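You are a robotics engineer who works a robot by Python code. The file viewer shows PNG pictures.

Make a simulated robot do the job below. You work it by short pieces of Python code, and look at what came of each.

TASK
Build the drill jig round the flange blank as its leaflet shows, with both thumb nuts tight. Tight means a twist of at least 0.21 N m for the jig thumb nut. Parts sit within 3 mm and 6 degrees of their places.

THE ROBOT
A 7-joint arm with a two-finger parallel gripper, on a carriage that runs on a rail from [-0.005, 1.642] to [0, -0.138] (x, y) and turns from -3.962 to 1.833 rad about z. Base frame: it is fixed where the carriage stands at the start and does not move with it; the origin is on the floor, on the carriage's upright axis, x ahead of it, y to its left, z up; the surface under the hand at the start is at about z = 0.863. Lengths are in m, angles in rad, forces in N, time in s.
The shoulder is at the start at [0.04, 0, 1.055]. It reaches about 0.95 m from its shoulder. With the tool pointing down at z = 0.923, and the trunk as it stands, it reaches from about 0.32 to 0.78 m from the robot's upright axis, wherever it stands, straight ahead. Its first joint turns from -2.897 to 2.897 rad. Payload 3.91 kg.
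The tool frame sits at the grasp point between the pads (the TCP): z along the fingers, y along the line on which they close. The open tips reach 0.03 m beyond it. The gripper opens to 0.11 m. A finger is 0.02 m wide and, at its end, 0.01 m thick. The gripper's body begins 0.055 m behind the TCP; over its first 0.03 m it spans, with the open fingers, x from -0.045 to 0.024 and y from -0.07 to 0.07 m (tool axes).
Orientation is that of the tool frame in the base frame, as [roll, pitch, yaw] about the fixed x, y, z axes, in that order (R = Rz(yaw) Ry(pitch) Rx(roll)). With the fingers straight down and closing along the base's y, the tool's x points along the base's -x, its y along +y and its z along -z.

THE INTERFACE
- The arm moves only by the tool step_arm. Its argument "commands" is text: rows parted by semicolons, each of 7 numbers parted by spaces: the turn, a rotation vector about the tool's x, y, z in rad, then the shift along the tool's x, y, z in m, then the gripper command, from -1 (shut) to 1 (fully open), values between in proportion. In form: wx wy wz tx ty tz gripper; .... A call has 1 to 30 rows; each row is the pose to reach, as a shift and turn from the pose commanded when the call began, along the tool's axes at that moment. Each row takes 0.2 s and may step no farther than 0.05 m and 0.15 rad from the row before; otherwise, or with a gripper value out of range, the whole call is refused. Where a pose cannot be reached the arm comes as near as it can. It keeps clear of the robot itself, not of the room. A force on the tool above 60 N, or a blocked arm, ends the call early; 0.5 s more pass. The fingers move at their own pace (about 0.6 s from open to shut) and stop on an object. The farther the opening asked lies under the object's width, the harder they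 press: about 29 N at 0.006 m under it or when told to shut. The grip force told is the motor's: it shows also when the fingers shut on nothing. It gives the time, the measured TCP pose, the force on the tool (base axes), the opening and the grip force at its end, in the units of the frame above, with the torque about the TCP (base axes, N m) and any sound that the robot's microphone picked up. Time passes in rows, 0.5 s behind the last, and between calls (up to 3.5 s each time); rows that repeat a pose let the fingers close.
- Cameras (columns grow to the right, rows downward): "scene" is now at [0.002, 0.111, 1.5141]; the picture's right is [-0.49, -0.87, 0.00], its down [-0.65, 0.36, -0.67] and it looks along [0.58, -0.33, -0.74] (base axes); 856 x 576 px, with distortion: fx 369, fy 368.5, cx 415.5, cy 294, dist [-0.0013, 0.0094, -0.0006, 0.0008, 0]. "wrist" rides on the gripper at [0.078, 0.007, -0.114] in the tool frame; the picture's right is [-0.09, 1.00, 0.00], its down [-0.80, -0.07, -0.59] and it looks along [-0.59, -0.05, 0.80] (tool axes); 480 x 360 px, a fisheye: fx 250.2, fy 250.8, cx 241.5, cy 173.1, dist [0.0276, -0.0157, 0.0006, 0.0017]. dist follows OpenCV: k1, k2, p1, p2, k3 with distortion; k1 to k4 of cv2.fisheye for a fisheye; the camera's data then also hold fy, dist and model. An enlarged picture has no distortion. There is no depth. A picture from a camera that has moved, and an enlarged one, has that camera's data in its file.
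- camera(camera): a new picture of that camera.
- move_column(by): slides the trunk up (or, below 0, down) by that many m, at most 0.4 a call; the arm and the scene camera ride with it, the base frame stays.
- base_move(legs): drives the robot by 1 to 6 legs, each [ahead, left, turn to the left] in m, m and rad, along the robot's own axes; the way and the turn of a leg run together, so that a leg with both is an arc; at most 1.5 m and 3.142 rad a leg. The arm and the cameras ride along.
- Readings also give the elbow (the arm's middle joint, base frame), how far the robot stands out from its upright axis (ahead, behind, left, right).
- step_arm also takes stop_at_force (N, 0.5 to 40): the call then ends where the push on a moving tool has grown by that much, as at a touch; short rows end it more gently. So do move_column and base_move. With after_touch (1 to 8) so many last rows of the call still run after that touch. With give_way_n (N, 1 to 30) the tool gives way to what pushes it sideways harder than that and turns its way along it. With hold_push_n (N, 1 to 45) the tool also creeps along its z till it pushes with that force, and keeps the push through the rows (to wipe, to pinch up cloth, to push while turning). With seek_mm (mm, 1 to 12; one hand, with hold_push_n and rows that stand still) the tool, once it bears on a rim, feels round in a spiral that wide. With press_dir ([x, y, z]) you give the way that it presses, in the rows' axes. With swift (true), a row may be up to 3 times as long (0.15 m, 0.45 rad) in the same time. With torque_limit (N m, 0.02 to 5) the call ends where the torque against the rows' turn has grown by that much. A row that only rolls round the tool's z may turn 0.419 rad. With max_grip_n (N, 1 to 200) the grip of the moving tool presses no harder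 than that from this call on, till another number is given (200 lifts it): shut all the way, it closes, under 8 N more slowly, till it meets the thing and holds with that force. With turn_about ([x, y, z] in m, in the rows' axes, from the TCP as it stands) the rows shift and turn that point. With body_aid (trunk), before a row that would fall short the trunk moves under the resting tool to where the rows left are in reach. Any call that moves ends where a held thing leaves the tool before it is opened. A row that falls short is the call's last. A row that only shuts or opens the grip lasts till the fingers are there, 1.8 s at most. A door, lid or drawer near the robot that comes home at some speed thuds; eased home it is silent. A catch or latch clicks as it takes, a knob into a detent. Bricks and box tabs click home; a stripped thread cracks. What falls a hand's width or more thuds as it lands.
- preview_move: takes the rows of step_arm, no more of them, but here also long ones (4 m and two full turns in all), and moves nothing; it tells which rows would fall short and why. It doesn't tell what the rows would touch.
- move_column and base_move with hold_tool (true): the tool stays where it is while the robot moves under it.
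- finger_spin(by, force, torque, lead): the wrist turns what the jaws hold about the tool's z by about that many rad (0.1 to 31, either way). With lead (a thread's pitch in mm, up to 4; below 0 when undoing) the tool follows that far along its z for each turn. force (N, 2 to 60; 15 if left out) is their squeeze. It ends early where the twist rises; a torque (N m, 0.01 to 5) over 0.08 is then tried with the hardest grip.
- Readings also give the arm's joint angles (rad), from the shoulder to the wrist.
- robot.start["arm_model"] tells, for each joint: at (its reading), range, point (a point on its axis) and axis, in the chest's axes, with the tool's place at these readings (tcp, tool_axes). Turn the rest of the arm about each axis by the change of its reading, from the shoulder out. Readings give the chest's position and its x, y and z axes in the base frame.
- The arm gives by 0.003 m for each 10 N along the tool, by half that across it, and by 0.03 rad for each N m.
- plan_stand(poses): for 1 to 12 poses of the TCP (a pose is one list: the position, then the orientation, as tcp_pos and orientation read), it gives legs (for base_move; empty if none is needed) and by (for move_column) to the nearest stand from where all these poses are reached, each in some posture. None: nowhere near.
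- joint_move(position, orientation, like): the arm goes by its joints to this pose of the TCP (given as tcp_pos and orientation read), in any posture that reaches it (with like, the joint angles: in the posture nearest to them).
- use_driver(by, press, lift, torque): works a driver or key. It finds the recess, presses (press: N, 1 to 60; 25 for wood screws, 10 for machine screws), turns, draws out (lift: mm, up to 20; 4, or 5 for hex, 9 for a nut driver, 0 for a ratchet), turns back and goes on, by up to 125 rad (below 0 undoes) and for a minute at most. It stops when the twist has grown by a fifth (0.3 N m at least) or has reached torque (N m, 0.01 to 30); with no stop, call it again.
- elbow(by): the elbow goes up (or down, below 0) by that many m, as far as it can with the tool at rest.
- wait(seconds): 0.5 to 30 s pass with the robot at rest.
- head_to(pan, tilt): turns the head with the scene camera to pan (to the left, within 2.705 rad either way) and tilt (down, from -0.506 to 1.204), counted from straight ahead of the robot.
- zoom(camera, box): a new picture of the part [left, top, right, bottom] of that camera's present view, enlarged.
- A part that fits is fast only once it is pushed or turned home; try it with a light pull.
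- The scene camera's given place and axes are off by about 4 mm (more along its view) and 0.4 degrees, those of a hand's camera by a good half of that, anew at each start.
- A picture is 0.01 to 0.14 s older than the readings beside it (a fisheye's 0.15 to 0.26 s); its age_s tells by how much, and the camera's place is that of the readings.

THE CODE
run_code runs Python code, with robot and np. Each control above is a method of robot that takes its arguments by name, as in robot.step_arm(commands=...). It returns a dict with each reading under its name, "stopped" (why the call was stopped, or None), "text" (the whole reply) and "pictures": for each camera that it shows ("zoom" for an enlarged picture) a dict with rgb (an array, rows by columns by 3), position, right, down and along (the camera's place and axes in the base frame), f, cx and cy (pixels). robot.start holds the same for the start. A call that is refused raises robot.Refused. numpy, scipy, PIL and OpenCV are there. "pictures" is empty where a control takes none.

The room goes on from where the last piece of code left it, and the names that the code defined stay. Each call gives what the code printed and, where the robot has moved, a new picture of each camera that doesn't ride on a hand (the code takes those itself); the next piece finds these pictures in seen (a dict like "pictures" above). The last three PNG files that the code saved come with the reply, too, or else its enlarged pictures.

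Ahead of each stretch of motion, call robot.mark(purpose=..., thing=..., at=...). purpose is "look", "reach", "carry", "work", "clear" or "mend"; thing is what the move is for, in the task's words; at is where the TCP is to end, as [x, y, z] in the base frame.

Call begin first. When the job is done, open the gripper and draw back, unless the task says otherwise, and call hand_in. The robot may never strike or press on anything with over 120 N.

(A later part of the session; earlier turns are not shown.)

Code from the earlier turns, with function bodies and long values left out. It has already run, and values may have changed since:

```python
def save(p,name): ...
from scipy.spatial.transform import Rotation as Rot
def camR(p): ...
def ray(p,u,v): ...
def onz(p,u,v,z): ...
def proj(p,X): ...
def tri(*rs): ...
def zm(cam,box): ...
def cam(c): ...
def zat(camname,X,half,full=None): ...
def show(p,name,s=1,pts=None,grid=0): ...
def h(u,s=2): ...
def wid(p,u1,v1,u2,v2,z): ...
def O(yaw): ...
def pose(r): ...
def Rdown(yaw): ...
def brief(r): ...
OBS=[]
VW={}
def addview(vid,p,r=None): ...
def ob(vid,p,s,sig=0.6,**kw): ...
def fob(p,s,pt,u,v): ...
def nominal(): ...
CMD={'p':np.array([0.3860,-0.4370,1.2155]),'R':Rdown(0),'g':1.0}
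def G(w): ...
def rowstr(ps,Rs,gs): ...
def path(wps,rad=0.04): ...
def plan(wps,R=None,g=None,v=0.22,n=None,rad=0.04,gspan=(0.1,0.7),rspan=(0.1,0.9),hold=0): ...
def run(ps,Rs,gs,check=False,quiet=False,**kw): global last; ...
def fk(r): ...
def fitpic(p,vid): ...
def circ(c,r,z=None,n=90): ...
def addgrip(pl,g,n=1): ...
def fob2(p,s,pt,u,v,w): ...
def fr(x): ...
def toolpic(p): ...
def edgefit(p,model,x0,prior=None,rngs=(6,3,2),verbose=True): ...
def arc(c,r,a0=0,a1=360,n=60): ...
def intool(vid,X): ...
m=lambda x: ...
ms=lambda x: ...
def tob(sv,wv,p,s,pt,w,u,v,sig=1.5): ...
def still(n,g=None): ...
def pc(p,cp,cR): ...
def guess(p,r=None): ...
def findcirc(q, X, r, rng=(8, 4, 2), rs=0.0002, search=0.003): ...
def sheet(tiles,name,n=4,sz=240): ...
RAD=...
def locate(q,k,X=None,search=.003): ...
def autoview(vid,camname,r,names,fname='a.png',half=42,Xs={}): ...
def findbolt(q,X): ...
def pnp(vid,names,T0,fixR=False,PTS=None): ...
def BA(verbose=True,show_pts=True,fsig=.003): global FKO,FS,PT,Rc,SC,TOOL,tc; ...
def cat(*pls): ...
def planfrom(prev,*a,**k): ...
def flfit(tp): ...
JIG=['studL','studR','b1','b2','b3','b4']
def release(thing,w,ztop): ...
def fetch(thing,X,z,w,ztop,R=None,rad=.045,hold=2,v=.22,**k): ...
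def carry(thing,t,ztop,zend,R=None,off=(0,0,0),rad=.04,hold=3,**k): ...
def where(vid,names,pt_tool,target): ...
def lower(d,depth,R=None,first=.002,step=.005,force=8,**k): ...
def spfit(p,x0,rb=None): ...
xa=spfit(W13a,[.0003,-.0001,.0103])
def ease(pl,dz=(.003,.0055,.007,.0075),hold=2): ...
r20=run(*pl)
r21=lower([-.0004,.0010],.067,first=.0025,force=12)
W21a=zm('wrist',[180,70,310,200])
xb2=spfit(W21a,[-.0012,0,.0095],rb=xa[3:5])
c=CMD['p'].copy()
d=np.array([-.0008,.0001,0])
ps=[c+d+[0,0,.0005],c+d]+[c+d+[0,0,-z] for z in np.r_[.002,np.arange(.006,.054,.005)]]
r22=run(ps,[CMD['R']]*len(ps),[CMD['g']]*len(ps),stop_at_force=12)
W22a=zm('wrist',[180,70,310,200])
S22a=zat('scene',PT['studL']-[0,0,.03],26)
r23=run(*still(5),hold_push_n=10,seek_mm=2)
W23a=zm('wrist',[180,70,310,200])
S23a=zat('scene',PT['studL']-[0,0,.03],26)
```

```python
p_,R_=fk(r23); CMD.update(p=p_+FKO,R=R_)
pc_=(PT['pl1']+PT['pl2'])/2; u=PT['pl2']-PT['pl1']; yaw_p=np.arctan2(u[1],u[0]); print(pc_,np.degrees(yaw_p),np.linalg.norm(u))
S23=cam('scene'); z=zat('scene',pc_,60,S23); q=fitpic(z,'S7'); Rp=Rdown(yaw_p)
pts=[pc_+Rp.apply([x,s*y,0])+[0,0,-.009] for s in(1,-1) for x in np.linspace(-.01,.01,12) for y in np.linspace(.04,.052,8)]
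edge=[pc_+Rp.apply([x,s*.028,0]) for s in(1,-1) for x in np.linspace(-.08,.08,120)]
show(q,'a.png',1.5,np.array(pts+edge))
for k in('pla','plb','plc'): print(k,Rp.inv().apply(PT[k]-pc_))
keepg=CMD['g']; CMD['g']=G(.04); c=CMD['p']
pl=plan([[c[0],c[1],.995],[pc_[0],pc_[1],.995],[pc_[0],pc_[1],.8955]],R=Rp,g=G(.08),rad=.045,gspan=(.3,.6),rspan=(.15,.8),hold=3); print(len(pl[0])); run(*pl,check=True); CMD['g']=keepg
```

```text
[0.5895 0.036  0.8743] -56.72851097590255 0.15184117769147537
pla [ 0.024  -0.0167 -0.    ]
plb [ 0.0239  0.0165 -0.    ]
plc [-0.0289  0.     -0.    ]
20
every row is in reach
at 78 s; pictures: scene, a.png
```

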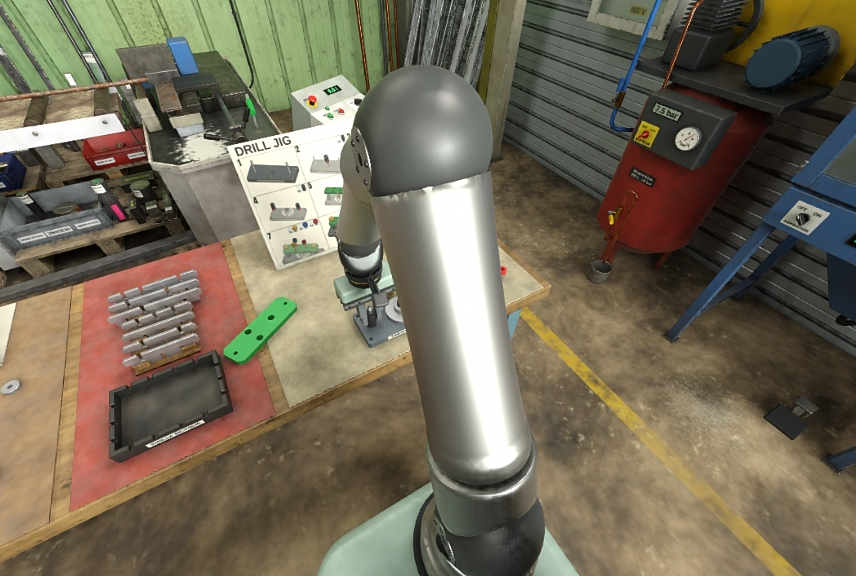

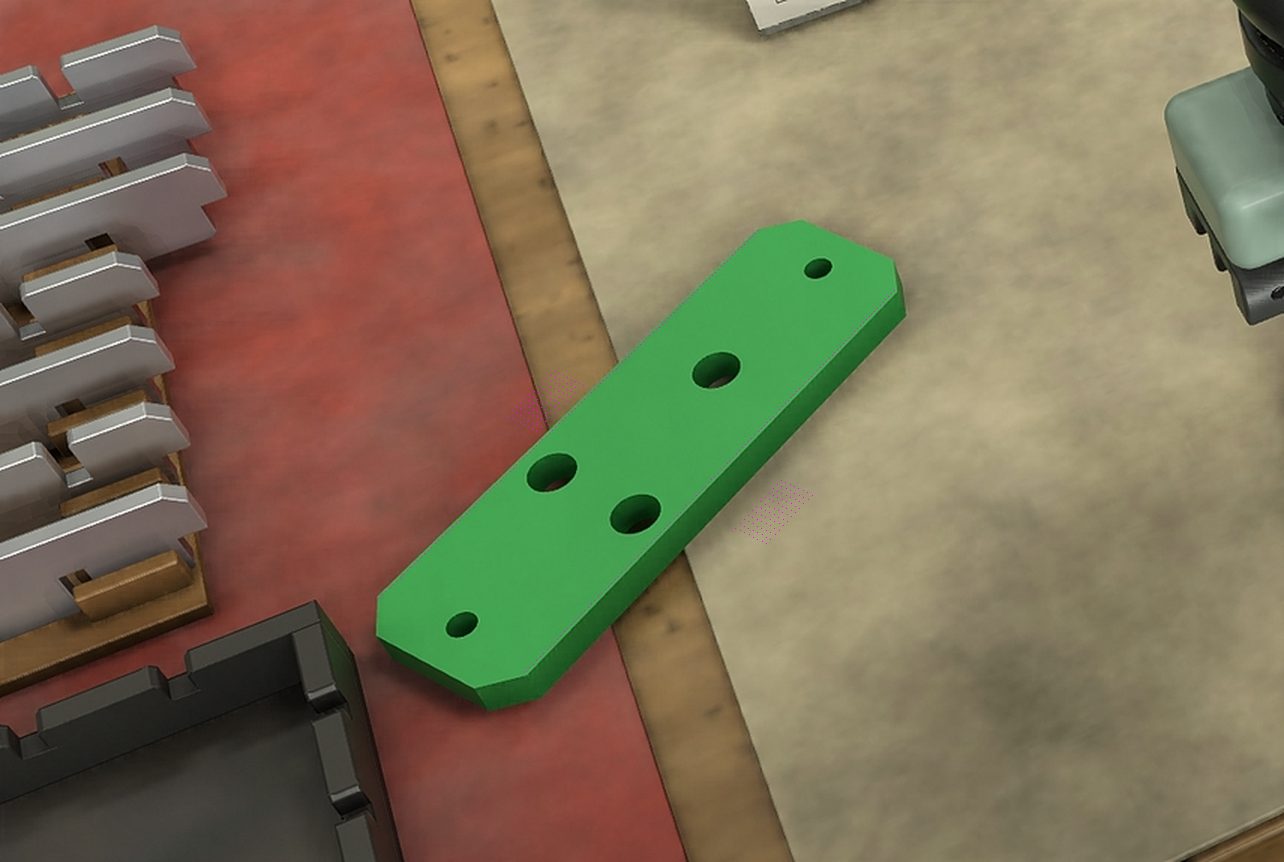

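```python
release('spacer',.04,.995)
pl=fetch('green drill plate',pc_,.8958,.078,.995,R=Rp,hold=3,rspan=(.15,.8))
r24=run(*pl)
W24=cam('wrist'); show(W24,'b.png',2)
RAD.update(pl1=.0044,pl2=.0044,pla=.0072,plb=.0072,plc=.0072)
autoview('W24','wrist',r24,['pl1','pla','plb','plc'],half=42); print(fk(r24)[0])
T,s=pnp('W24',['pl1','pla','plb','plc'],VW['W24']['fk']); print(s.x*1e3,np.abs(s.fun).max())
for k in('pl1','pl2'): print(k,T[1].inv().apply(PT[k]-T[0]))
```

```text
{'t': 82.4, 'tcp_pos': [0.5881, 0.0364, 0.8948], 'orientation': [-3.138, -0.002, 2.145], 'ft_force': [0.1, -0.5, -1.3], 'moment': [-0.04, 0.05, -0.01], 'width': 0.0784, 'finger_force': 0.1, 'stopped': None}
  > mean force: [-0.15, 0.06, -0.03]
  > joints allow a turn about the tool's z of: [2.443, -5.061]
  meas-cmd mm [-0.9133  0.4492 -1.    ] rot mrad [-0.2855  4.1019 -6.4898]
[0.5874 0.0363 0.896 ]
[ 0.7758 -0.4489 -0.4885 -1.1182 -1.1428  0.6341] 1.0302163029672167
pl1 [0.0753 0.0008 0.0213]
pl2 [-0.0765  0.0017  0.0212]
at 82 s; pictures: scene, b.png, a.png
```

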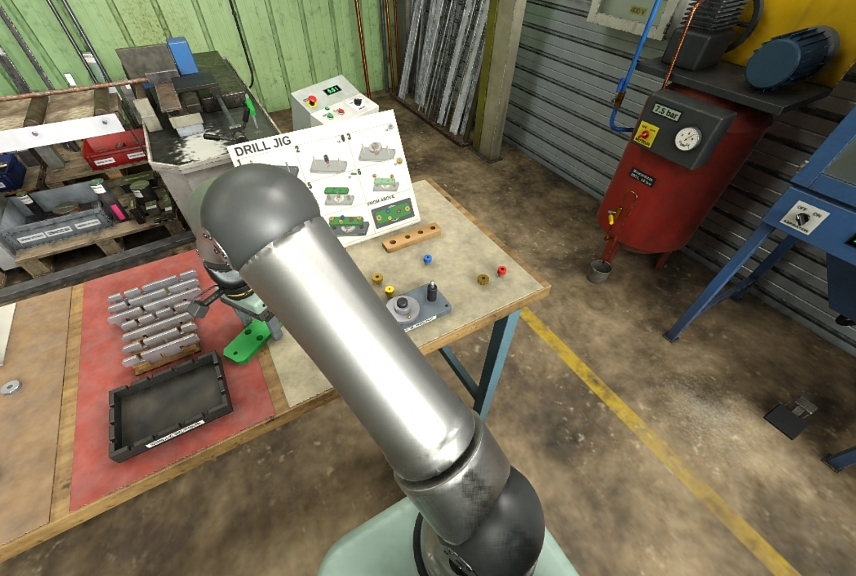

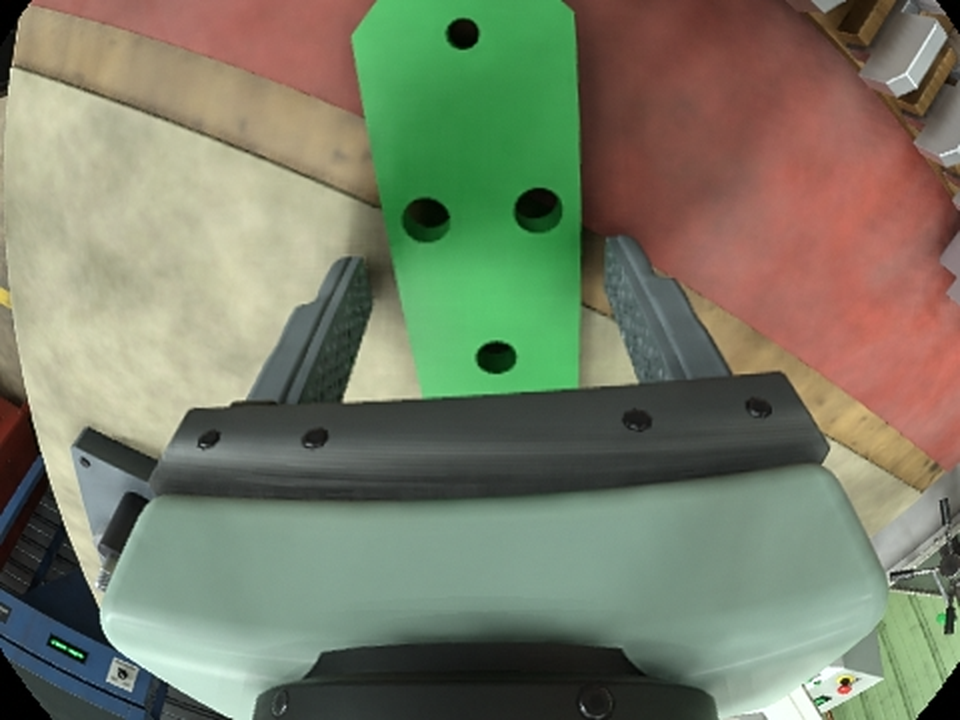

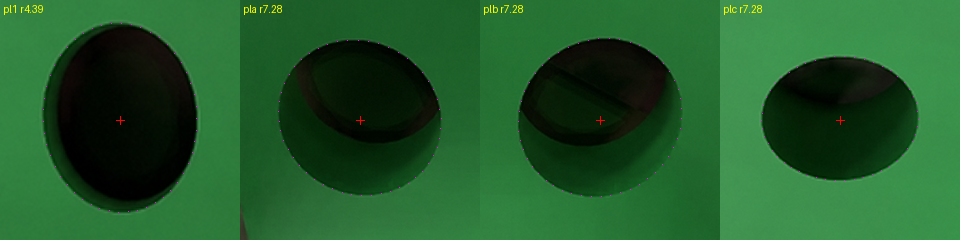

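```python
for k in('W15','W21'): VW[k]['loose']=3
BA()
c=CMD['p']+T[1].apply([0,.001,0])
r25=run([c,c,c,c],[CMD['R']]*4,[G(.07),G(.047),G(.047),G(.047)])
autoview('W25','wrist',r25,['pl1','pla','plb','plc'],half=42)
def inhand(vid,names,T0):
    T,s=pnp(vid,names,T0); print('res %.2f'%np.abs(s.fun).max(),s.x*1e3); return {k:T[1].inv().apply(PT[k]-T[0]) for k in('pl1','pl2','pla','plb','plc')}
PH=inhand('W25',['pl1','pla','plb','plc'],VW['W25']['fk']); print(PH)
del VW['W25']; OBS[:]=[o for o in OBS if o[0]!='W25']
```

```text
cost 58.6 rms 0.48 worst [('W0', 'dowel', 2.4), ('W1', 'dowel', 1.8), ('S0', 'studR', 1.3), ('W4', 'dowel', 1.3)]
wrist [ 0.0006 -0.     -0.0025 -0.0022 -0.0033 -0.0017] scene [ 0.001   0.0019 -0.003   0.0042 -0.0024  0.0015] fg [0.0001 0.     0.0001] fs [ 0.0002 -0.001 ] fko [ 0.0006 -0.0001 -0.0003] studs 0.1521
W14 tool [ 0.4758 -0.3262  0.9888] -fk mm [ 0.6313 -0.2324 -0.4458] rot [-0.3272  0.2479  0.4134]
W15 tool [ 0.4778 -0.3285  0.985 ] -fk mm [ 0.6744 -0.6311 -0.9968] rot [ 0.2697  0.1814 -0.5489]
W18 tool [ 0.7038 -0.1609  0.909 ] -fk mm [ 0.1262  0.527  -0.8149] rot [0.0161 0.4269 0.3407]
W20 tool [ 0.4753 -0.1764  0.9884] -fk mm [ 0.3528 -0.2905 -0.2767] rot [-0.0705  0.2717  0.7107]
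W21 tool [ 0.4757 -0.1753  0.9738] -fk mm [ 0.6337 -0.9277 -0.7504] rot [-0.3134 -0.0533 -0.3645]
W24 tool [0.5881 0.0362 0.8954] -fk mm [ 0.7291 -0.0483 -0.5311] rot [-0.6639  0.3692  0.07  ]
{'studL': [0.4758, -0.1751, 0.9371], 'studR': [0.4762, -0.3272, 0.937], 'dowel': [0.447, -0.2513, 0.8911], 'yel': [0.5442, -0.2522, 0.886], 'nut1': [0.6014, -0.2477, 0.879], 'blue': [0.5959, -0.3869, 0.886], 'flhub': [0.4486, 0.0397, 0.8869], 'flhole': [0.4201, 0.0414, 0.8724], 'pl1': [0.5478, 0.0999, 0.8743], 'pla': [0.5624, 0.0472, 0.8743], 'plb': [0.5902, 0.0654, 0.8743], 'plc': [0.6052, 0.0123, 0.8743], 'pl2': [0.6311, -0.0271, 0.8743], 'pin': [0.6564, -0.475, 0.9092], 'r1': [0.7016, -0.4657, 0.878], 'r2': [0.7016, -0.4255, 0.878], 'r3': [0.7014, -0.3856, 0.878], 'r4': [0.701, -0.3403, 0.8783], 'red': [0.4681, -0.5243, 0.886], 'nut2': [0.4709, -0.4703, 0.879], 'sp2': [0.5273, -0.43, 0.9002], 'sp1': [0.7048, -0.1613, 0.9002], 'b4': [0.4403, -0.3452, 0.8786], 'b3': [0.5124, -0.3452, 0.8785], 'b2': [0.4398, -0.1572, 0.8785], 'b1': [0.5118, -0.157, 0.8785], 'hole': [0.4759, -0.2511, 0.8781]}
{'t': 83.8, 'tcp_pos': [0.5889, 0.0361, 0.8969], 'orientation': [-3.139, -0.001, 2.148], 'ft_force': [0.0, -0.5, 1.0], 'moment': [-0.13, 0.05, 0.0], 'width': 0.0577, 'finger_force': 29.2, 'stopped': None}
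  > mean force: [-0.56, -0.45, 0.08]
  > joints allow a turn about the tool's z of: [2.443, -5.061]
  meas-cmd mm [-0.9525 -0.3945  1.1015] rot mrad [-0.5815  2.7173 -3.4921]
res 0.39 [ 0.7181 -0.3321 -0.4597 -0.8529 -0.3952 -0.0904]
{'pl1': array([ 0.0758, -0.0005,  0.0217]), 'pl2': array([-0.0761,  0.0005,  0.0214]), 'pla': array([ 0.0237, -0.0168,  0.0217]), 'plb': array([0.0238, 0.0164, 0.0215]), 'plc': array([-0.029 ,  0.0001,  0.0215])}
at 84 s; pictures: scene, a.png
```

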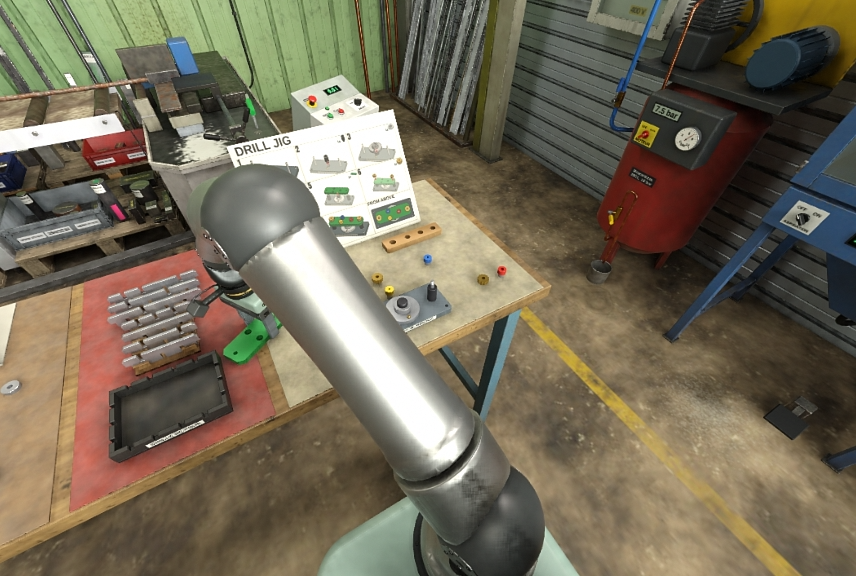

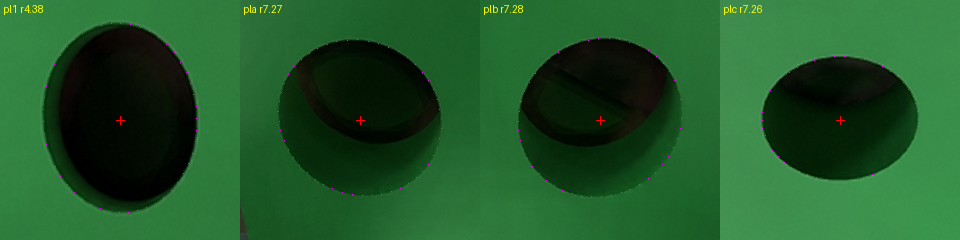

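```python
mid=(PT['studL']+PT['studR'])/2; Rj=Rdown(np.radians(-89.85)+.001)
pl=ease(carry('green drill plate',[mid[0],mid[1],.937+.0335+.004+.0075],1.0,.9495,R=Rj,off=(.0002,-.0003,-.0004),hold=0,rad=.045,rspan=(.25,.8))); print(np.round(np.array(pl[0]),4))
r26=run(*pl)
W26=cam('wrist'); show(W26,'b.png',2)
S26=cam('scene'); S26a=zat('scene',mid,45,S26); show(S26a,'c.png',1.5)
W26a=zm('wrist',[180,0,280,100]); show(W26a,'a.png',2)
```

```text
[[ 0.5899  0.0365  0.9004]
 [ 0.5899  0.0365  0.9133]
 [ 0.5899  0.0365  0.9333]
 [ 0.5898  0.0363  0.9593]
 [ 0.5861  0.0269  0.9876]
 [ 0.5746 -0.0019  0.9999]
 [ 0.5611 -0.036   1.    ]
 [ 0.5471 -0.0713  1.    ]
 [ 0.5331 -0.1065  1.    ]
 [ 0.5196 -0.1406  1.    ]
 [ 0.5069 -0.1725  1.    ]
 [ 0.4956 -0.2011  1.    ]
 [ 0.486  -0.2252  0.9994]
 [ 0.4788 -0.2435  0.9959]
 [ 0.4758 -0.2509  0.987 ]
 [ 0.4758 -0.2509  0.9824]
 [ 0.4758 -0.2509  0.9794]
 [ 0.4758 -0.2509  0.9769]
 [ 0.4758 -0.2509  0.9754]
 [ 0.4758 -0.2509  0.9749]
 [ 0.4758 -0.2509  0.9749]
 [ 0.4758 -0.2509  0.9749]]
{'t': 88.3, 'tcp_pos': [0.4752, -0.2489, 0.9752], 'orientation': [3.141, 0.003, 1.572], 'ft_force': [0.4, -0.8, -2.5], 'moment': [-0.03, -0.01, -0.07], 'width': 0.0577, 'finger_force': 28.7, 'stopped': None}
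  > mean force: [0.5, 0.13, -2.92]
  > joints allow a turn about the tool's z of: [2.618, -5.236]
  meas-cmd mm [-0.6434  1.9875  0.3   ] rot mrad [-2.9986 -0.5999 -2.4134]
at 88 s; pictures: scene, b.png, c.png, a.png
```

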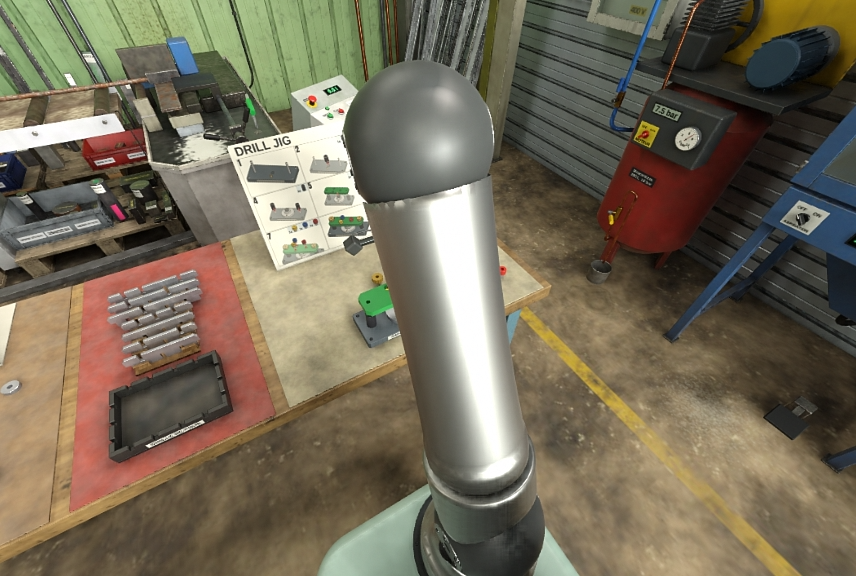

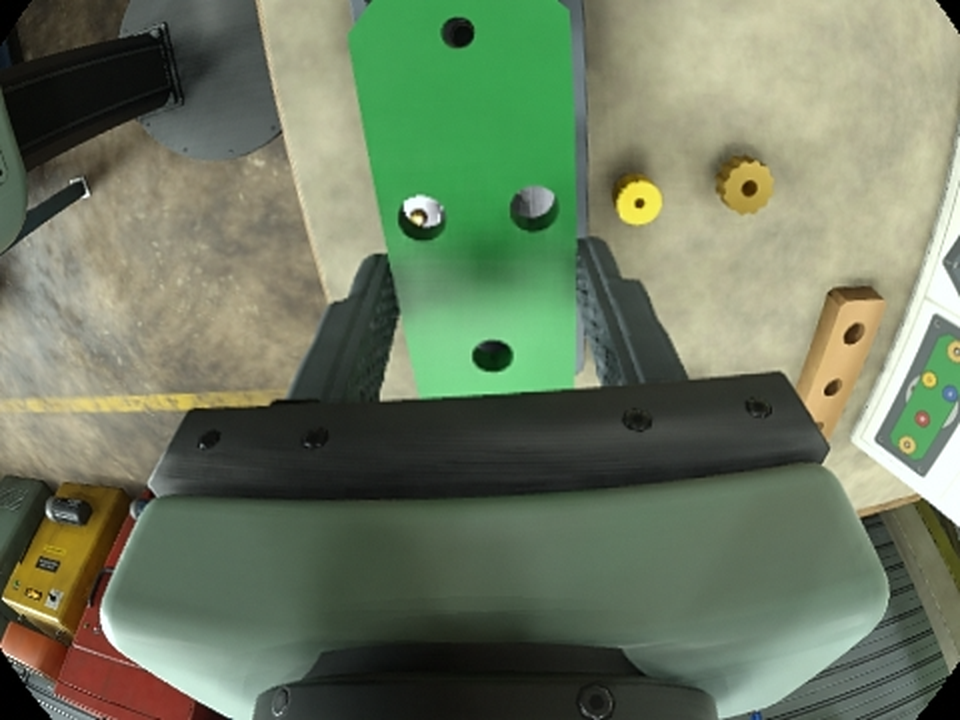

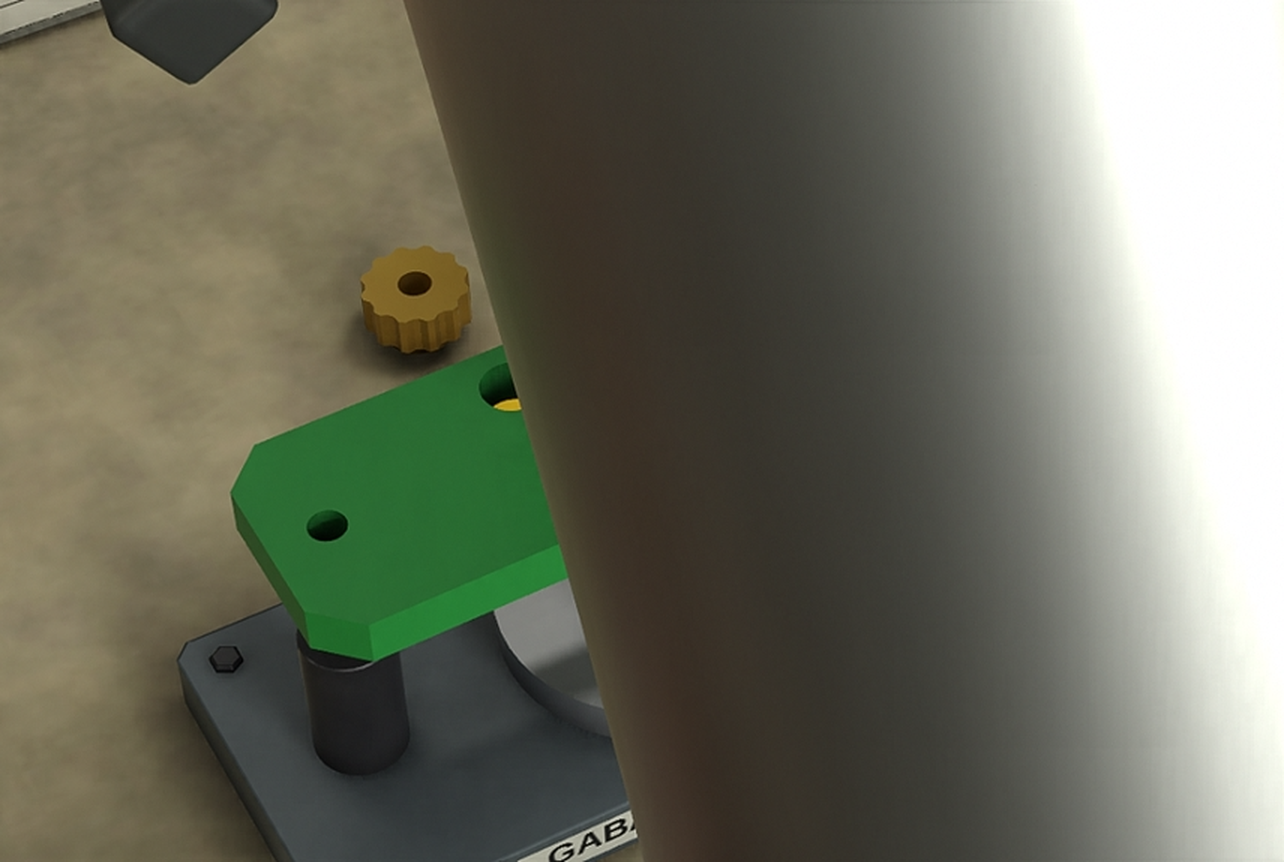

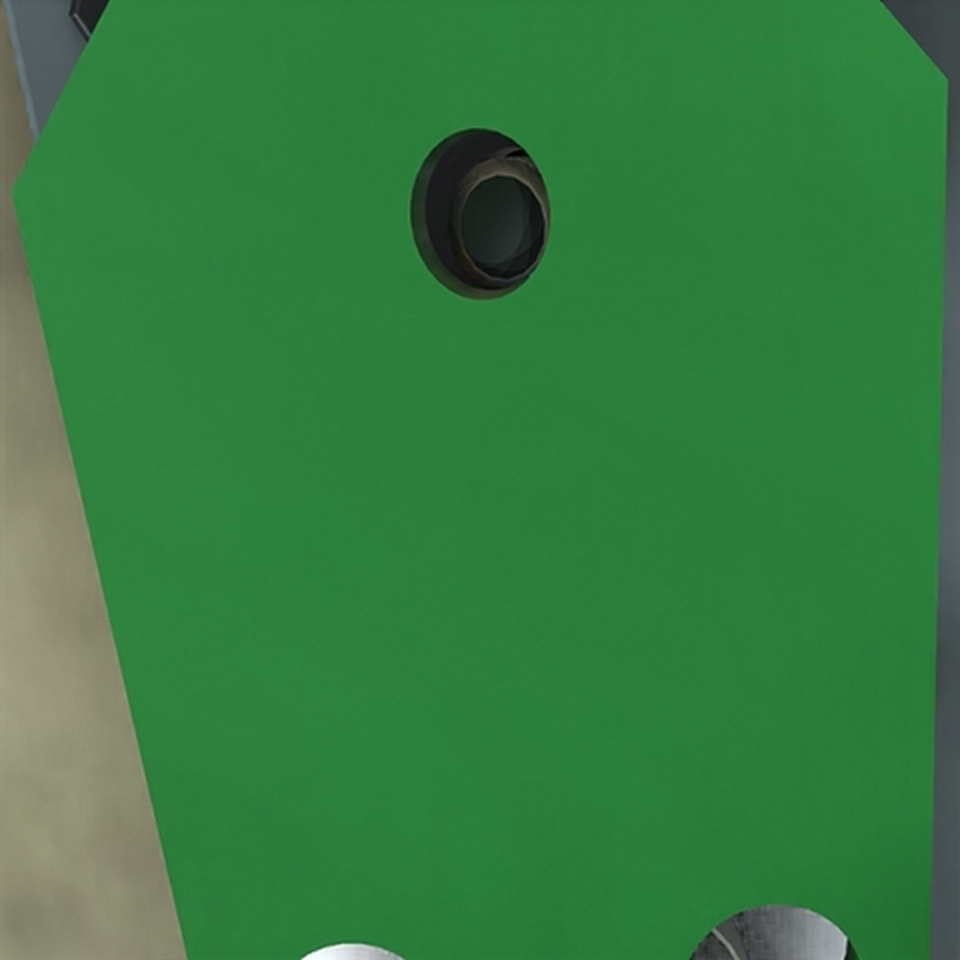

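```python
RAD.update(r3=.007,r4=.008,yel=.00245,nut1=.00435,nut2=.00435,red=.0042,pl1=.00438,pla=.00727,plb=.00727,plc=.00727)
tp_,tR_=fk(r26)
autoview('W26h','wrist',r26,['pl1','pla','plb','plc'],fname='b.png',Xs={k:tp_+tR_.apply(PH[k]) for k in PH})
T0=(PT['pl1']*0+TOOL['W24'][0],TOOL['W24'][1]); PH=inhand('W26h',['pl1','pla','plb','plc'],T0); print(PH)
del VW['W26h']; OBS[:]=[o for o in OBS if o[0]!='W26h']
autoview('W26','wrist',r26,['studL','yel','nut1','r4','r3'])
T,d1=where('W26',['studL','yel','nut1','r4','r3'],PH['pl1']+[0,0,.012],PT['studL'])
T,d2=where('W26',['studL','yel','nut1','r4','r3'],PH['pl2']+[0,0,.012],PT['studR'])
```

```text
res 2.25 [1.4242 0.2631 0.5354 0.3356 2.8937 1.3727]
{'pl1': array([ 0.0759, -0.0004,  0.022 ]), 'pl2': array([-0.076 ,  0.0003,  0.0214]), 'pla': array([ 0.0237, -0.0168,  0.0219]), 'plb': array([0.0239, 0.0164, 0.0217]), 'plc': array([-0.0289,  0.    ,  0.0216])}
pnp-fk [ 0.7899 -0.2568 -0.5573 -1.8063  0.3865  0.1897] res 0.72 tool [ 0.4757 -0.2498  0.9747] act-cmd [-0.134   1.0806 -0.235 ] rot err [-5.3451 -0.1614 -2.1212]
to go mm [ 0.6786 -1.0512 -3.2042]
pnp-fk [ 0.7899 -0.2568 -0.5573 -1.8063  0.3865  0.1897] res 0.72 tool [ 0.4757 -0.2498  0.9747] act-cmd [-0.134   1.0806 -0.235 ] rot err [-5.3451 -0.1614 -2.1212]
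to go mm [ 0.0863 -1.2069 -4.5999]
at 88 s; pictures: b.png, a.png
```

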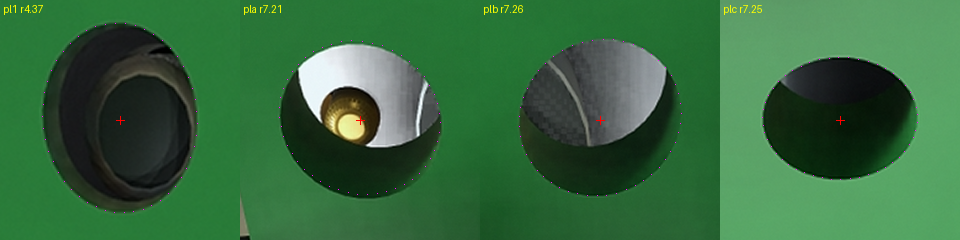

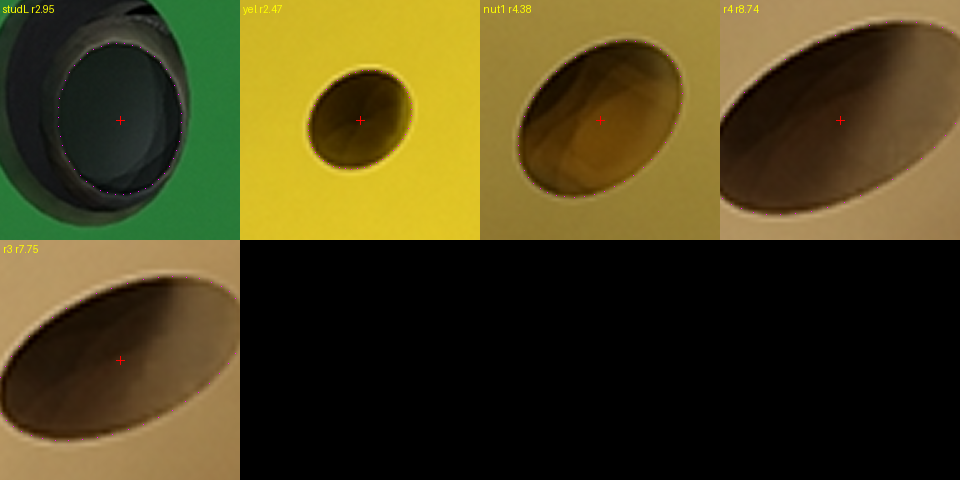

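```python
Rn=Rot.from_rotvec([.006,0,-.004])*CMD['R']
r27=lower([.0004,-.0010],.029,R=Rn,first=.002,step=.004,force=14)
W27a=zm('wrist',[180,0,280,100]); show(W27a,'a.png',2)
S27a=zat('scene',PT['studL']-[0,0.02,.02],30); show(S27a,'b.png')
```

```text
{'t': 90.5, 'tcp_pos': [0.4755, -0.2515, 0.9615], 'orientation': [-3.139, -0.011, 1.567], 'ft_force': [0.6, 0.3, -2.4], 'moment': [-0.01, 0.0, 0.02], 'width': 0.0577, 'finger_force': 29.0, 'stopped': "stopped in row 8: the force on the tool changed by as much as was asked; the commanded pose now lies on the row's line, as far along as the tool got"}
  > joints allow a turn about the tool's z of: [2.618, -5.236]
  > stopped in row 8: the force on the tool changed by as much as was asked; the commanded pose now lies on the row's line, as far along as the tool got
  meas-cmd mm [-0.7434  0.3875 15.6   ] rot mrad [ 5.0054  2.5918 -3.3922]
fk [ 0.4746 -0.2514  0.9616]
at 90 s; pictures: scene, a.png, b.png
```

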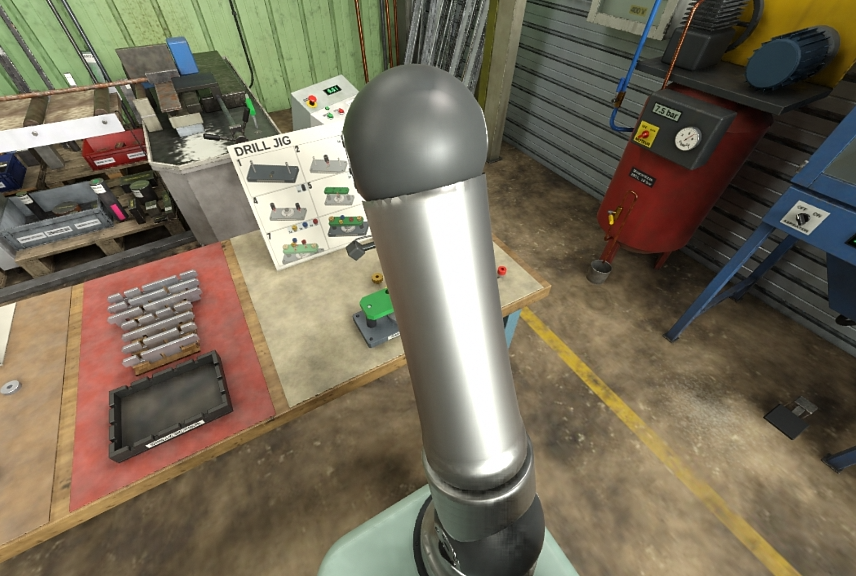

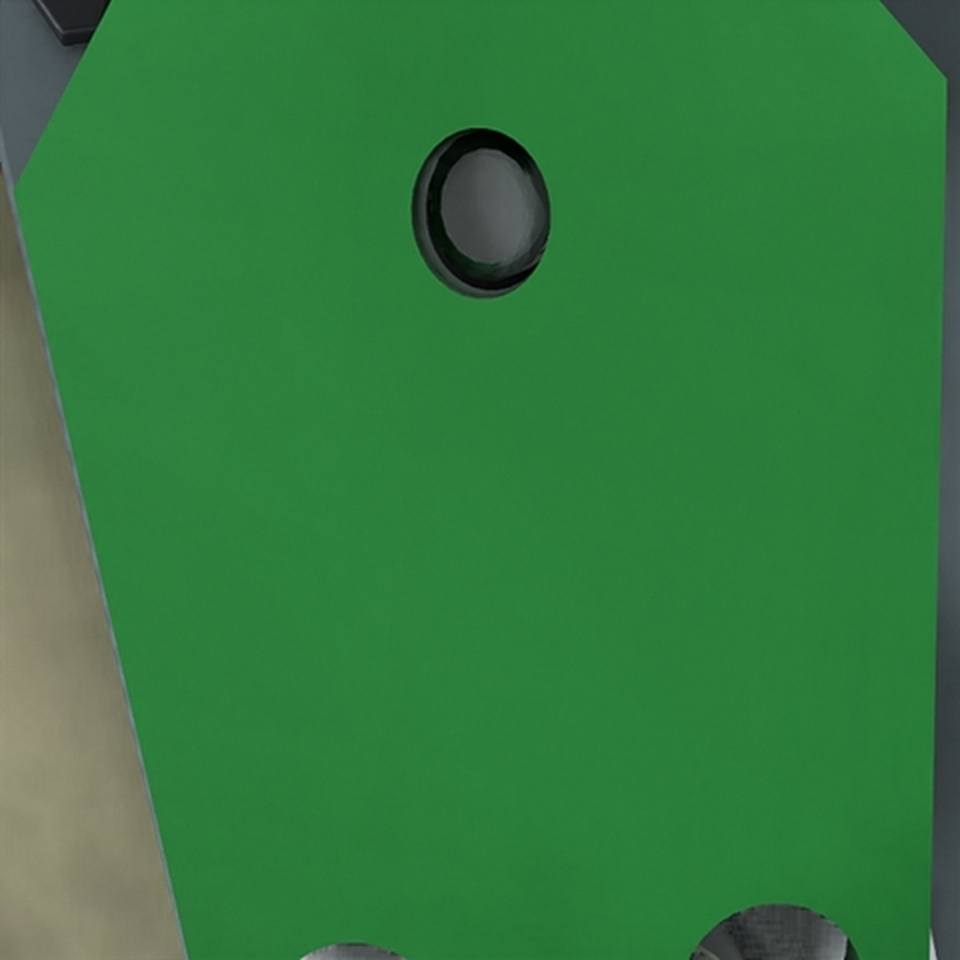

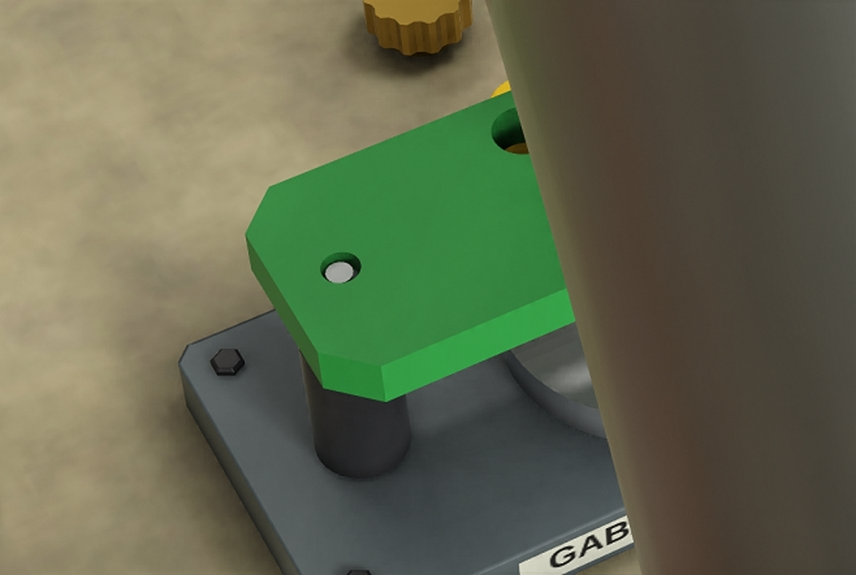

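```python
robot.mark(purpose='work',thing='green drill plate',at=[.476,-.2512,.9495])
r28=run(*still(8),hold_push_n=10); print(fk(r28)[0])
W28a=zm('wrist',[180,0,280,100]); show(W28a,'a.png',2)
S28a=zat('scene',PT['studL']-[0,0.02,.02],30); show(S28a,'b.png')
```

```text
{'t': 92.2, 'tcp_pos': [0.4753, -0.2516, 0.9614], 'orientation': [3.137, -0.008, 1.566], 'ft_force': [2.2, 2.1, 5.8], 'moment': [0.0, -0.05, 0.06], 'width': 0.0577, 'finger_force': 28.6, 'stopped': None}
  > mean force: [1.79, 1.46, 6.34]
  > joints allow a turn about the tool's z of: [2.618, -5.236]
  meas-cmd mm [-0.9434  0.2875 -0.1718] rot mrad [ 1.9881 -4.588  -4.4464]
[ 0.4746 -0.2525  0.9612]
at 92 s; pictures: scene, a.png, b.png
```

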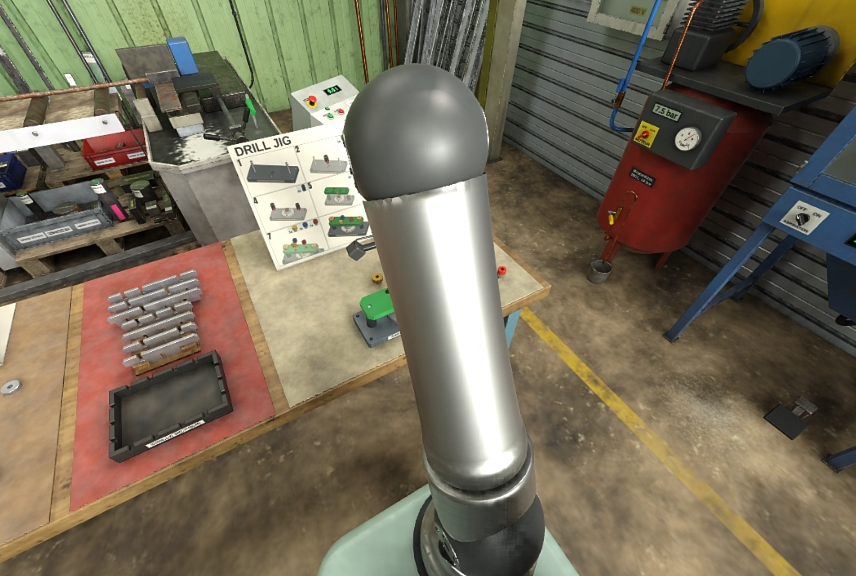

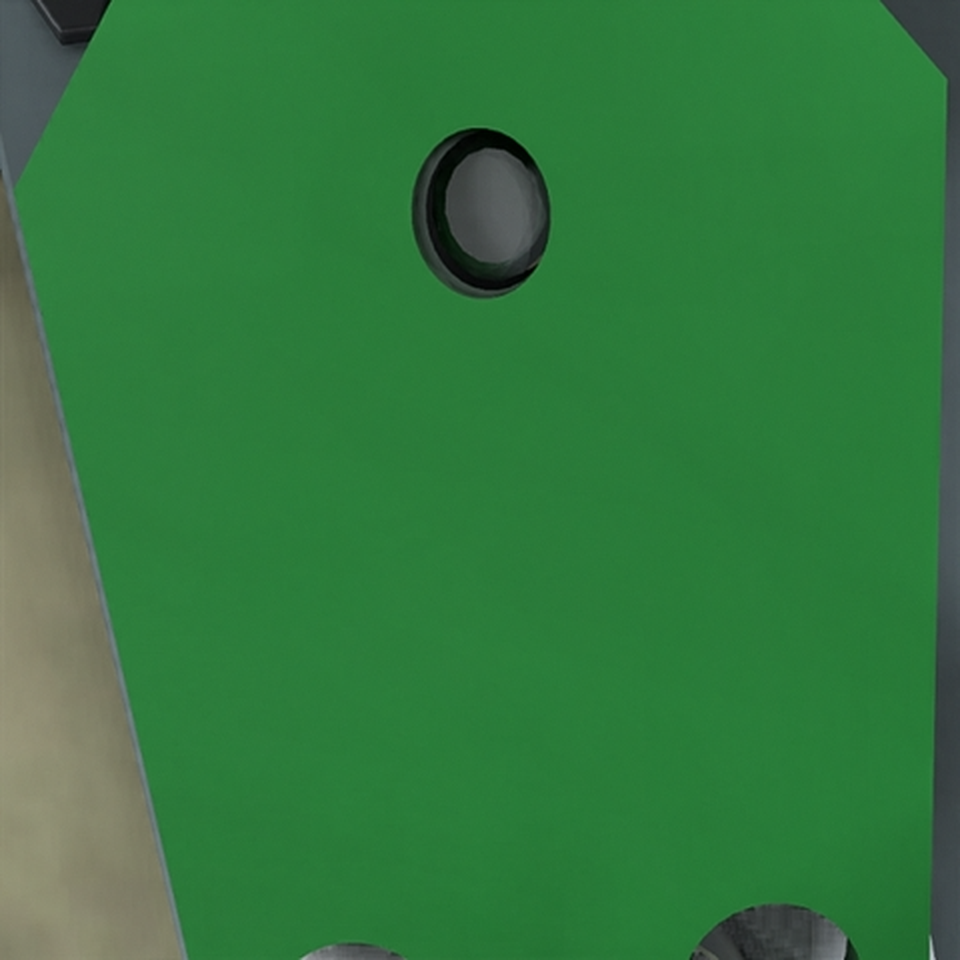

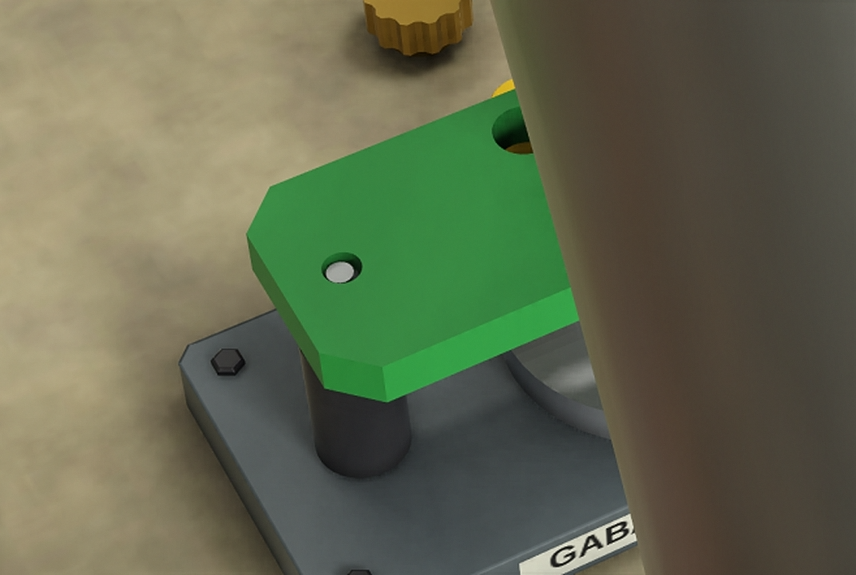

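```python
autoview('W28','wrist',r28,['studL','yel','nut1','r4','r3'])
T,d1=where('W28',['studL','yel','nut1','r4','r3'],PH['pl1']+[0,0,.012],PT['studL'])
T,d2=where('W28',['studL','yel','nut1','r4','r3'],PH['pl2']+[0,0,.012],PT['studR'])
tp=toolpic(VW['W28']['z']['studL']); print(findcirc(tp,PH['pl1'],.00438,search=.001)[1],findcirc(tp,PH['pl1']+[0,0,.002],.003,search=.0015)[1])
```

```text
pnp-fk [ 0.7602  0.9505 -0.3604 -0.7399  0.093  -0.0864] res 0.47 tool [ 0.4753 -0.2515  0.9608] act-cmd [ 0.047   0.0758 -0.5926] rot err [ 0.276  -2.1657 -2.1623]
to go mm [0.6662 0.2702 9.7718]
pnp-fk [ 0.7602  0.9505 -0.3604 -0.7399  0.093  -0.0864] res 0.47 tool [ 0.4753 -0.2515  0.9608] act-cmd [ 0.047   0.0758 -0.5926] rot err [ 0.276  -2.1657 -2.1623]
to go mm [ 0.6868  0.1229 10.1406]
[ 0.0759 -0.0004  0.0044] [0.0762 0.0003 0.003 ]
at 92 s; pictures: a.png
```

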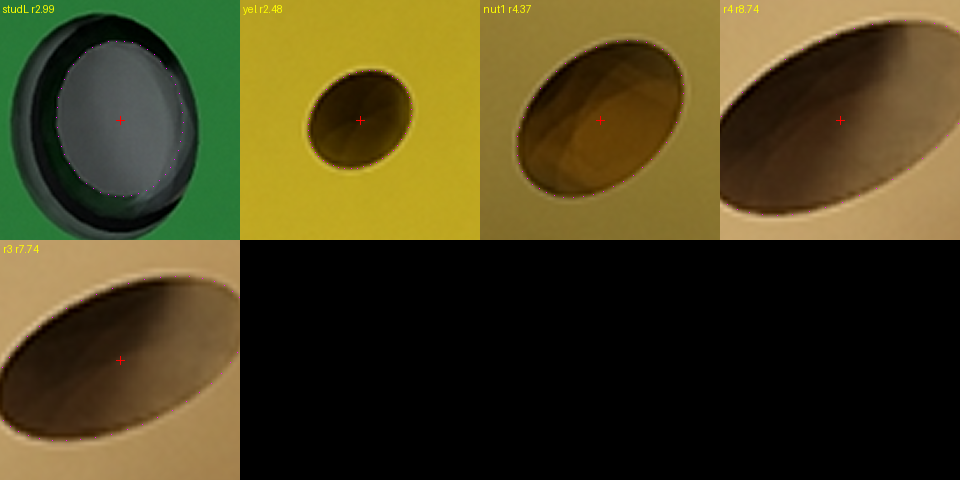

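```python
c=CMD['p'].copy(); d=np.array([.0012,.0004,0])
ps=[c+d*k for k in(.3,.6,.85,1)]+[c+d]*6
r29=run(ps,[CMD['R']]*len(ps),[CMD['g']]*len(ps),hold_push_n=8); print(fk(r29)[0])
W29a=zm('wrist',[180,0,280,100]); show(W29a,'a.png',2)
S29a=zat('scene',PT['studL']-[0,0.02,.02],30); show(S29a,'b.png')
```

```text
{'t': 94.5, 'tcp_pos': [0.4755, -0.2517, 0.9614], 'orientation': [-3.14, -0.006, 1.568], 'ft_force': [-0.4, 1.1, 4.8], 'moment': [0.04, -0.02, 0.1], 'width': 0.0577, 'finger_force': 29.1, 'stopped': None}
  > mean force: [-0.71, 0.44, 4.95]
  > joints allow a turn about the tool's z of: [2.618, -5.236]
  meas-cmd mm [-1.  -0.5  0. ] rot mrad [ 0.0026  1.6023 -2.4047]
[ 0.4751 -0.2515  0.9616]
at 94 s; pictures: scene, a.png, b.png
```

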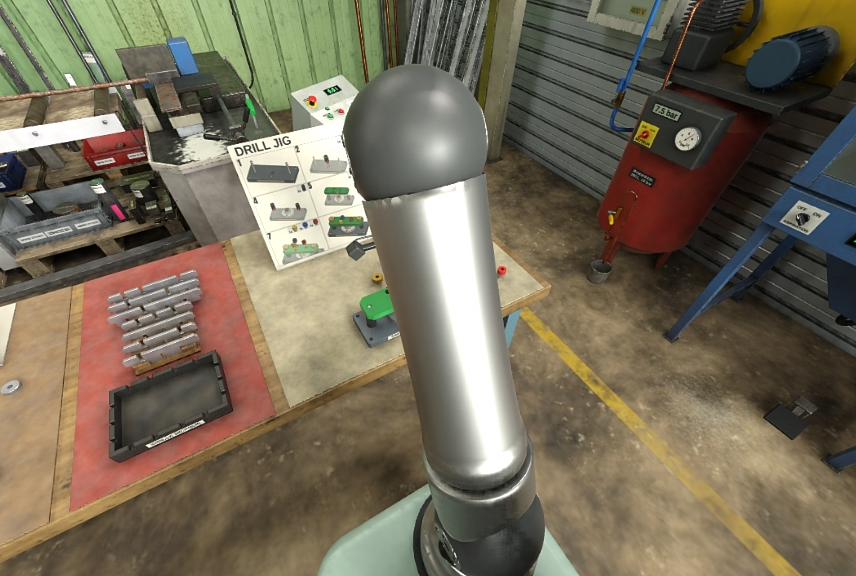

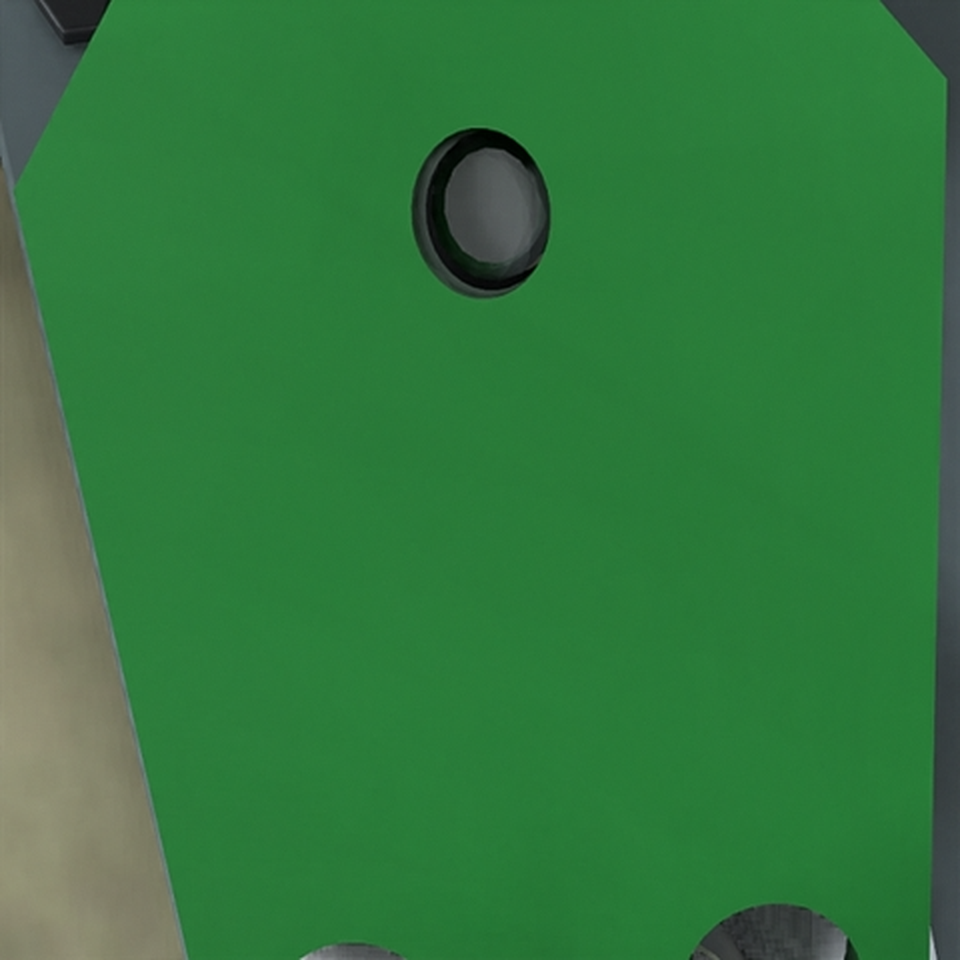

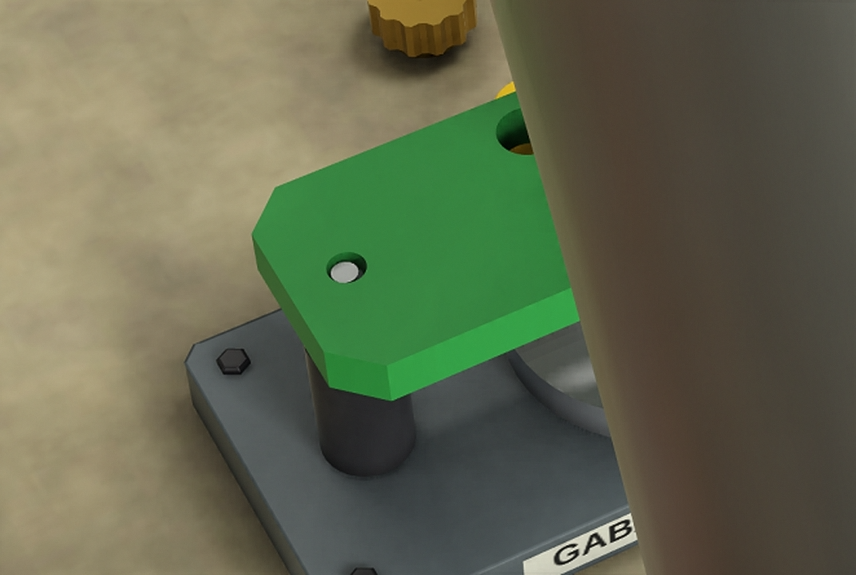

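```python
r30=run(*still(5),hold_push_n=10,seek_mm=3); print(fk(r30)[0])
W30a=zm('wrist',[180,0,280,100]); show(W30a,'a.png',2)
S30a=zat('scene',PT['studL']-[0,0.02,.02],30); show(S30a,'b.png')
```

```text
{'t': 97.4, 'tcp_pos': [0.4763, -0.2511, 0.9507], 'orientation': [-3.138, -0.005, 1.568], 'ft_force': [-0.4, 0.1, -3.5], 'moment': [0.0, -0.02, -0.01], 'width': 0.0577, 'finger_force': 29.1, 'stopped': 'stopped in row 5: it sank and bears again, or is held from two sides; the commanded pose is now the measured one'}
  > mean force: [-1.06, 0.27, 3.45]
  > joints allow a turn about the tool's z of: [2.618, -5.236]
  > the tool went since the first touch: [0.0009, 0.0002, -0.011]
  > stopped in row 5: it sank and bears again, or is held from two sides; the commanded pose is now the measured one
  meas-cmd mm [  0.8   0.6 -10.7] rot mrad [-0.9943  3.6039 -2.3945]
[ 0.4752 -0.2509  0.9503]
at 97 s; pictures: scene, a.png, b.png
```

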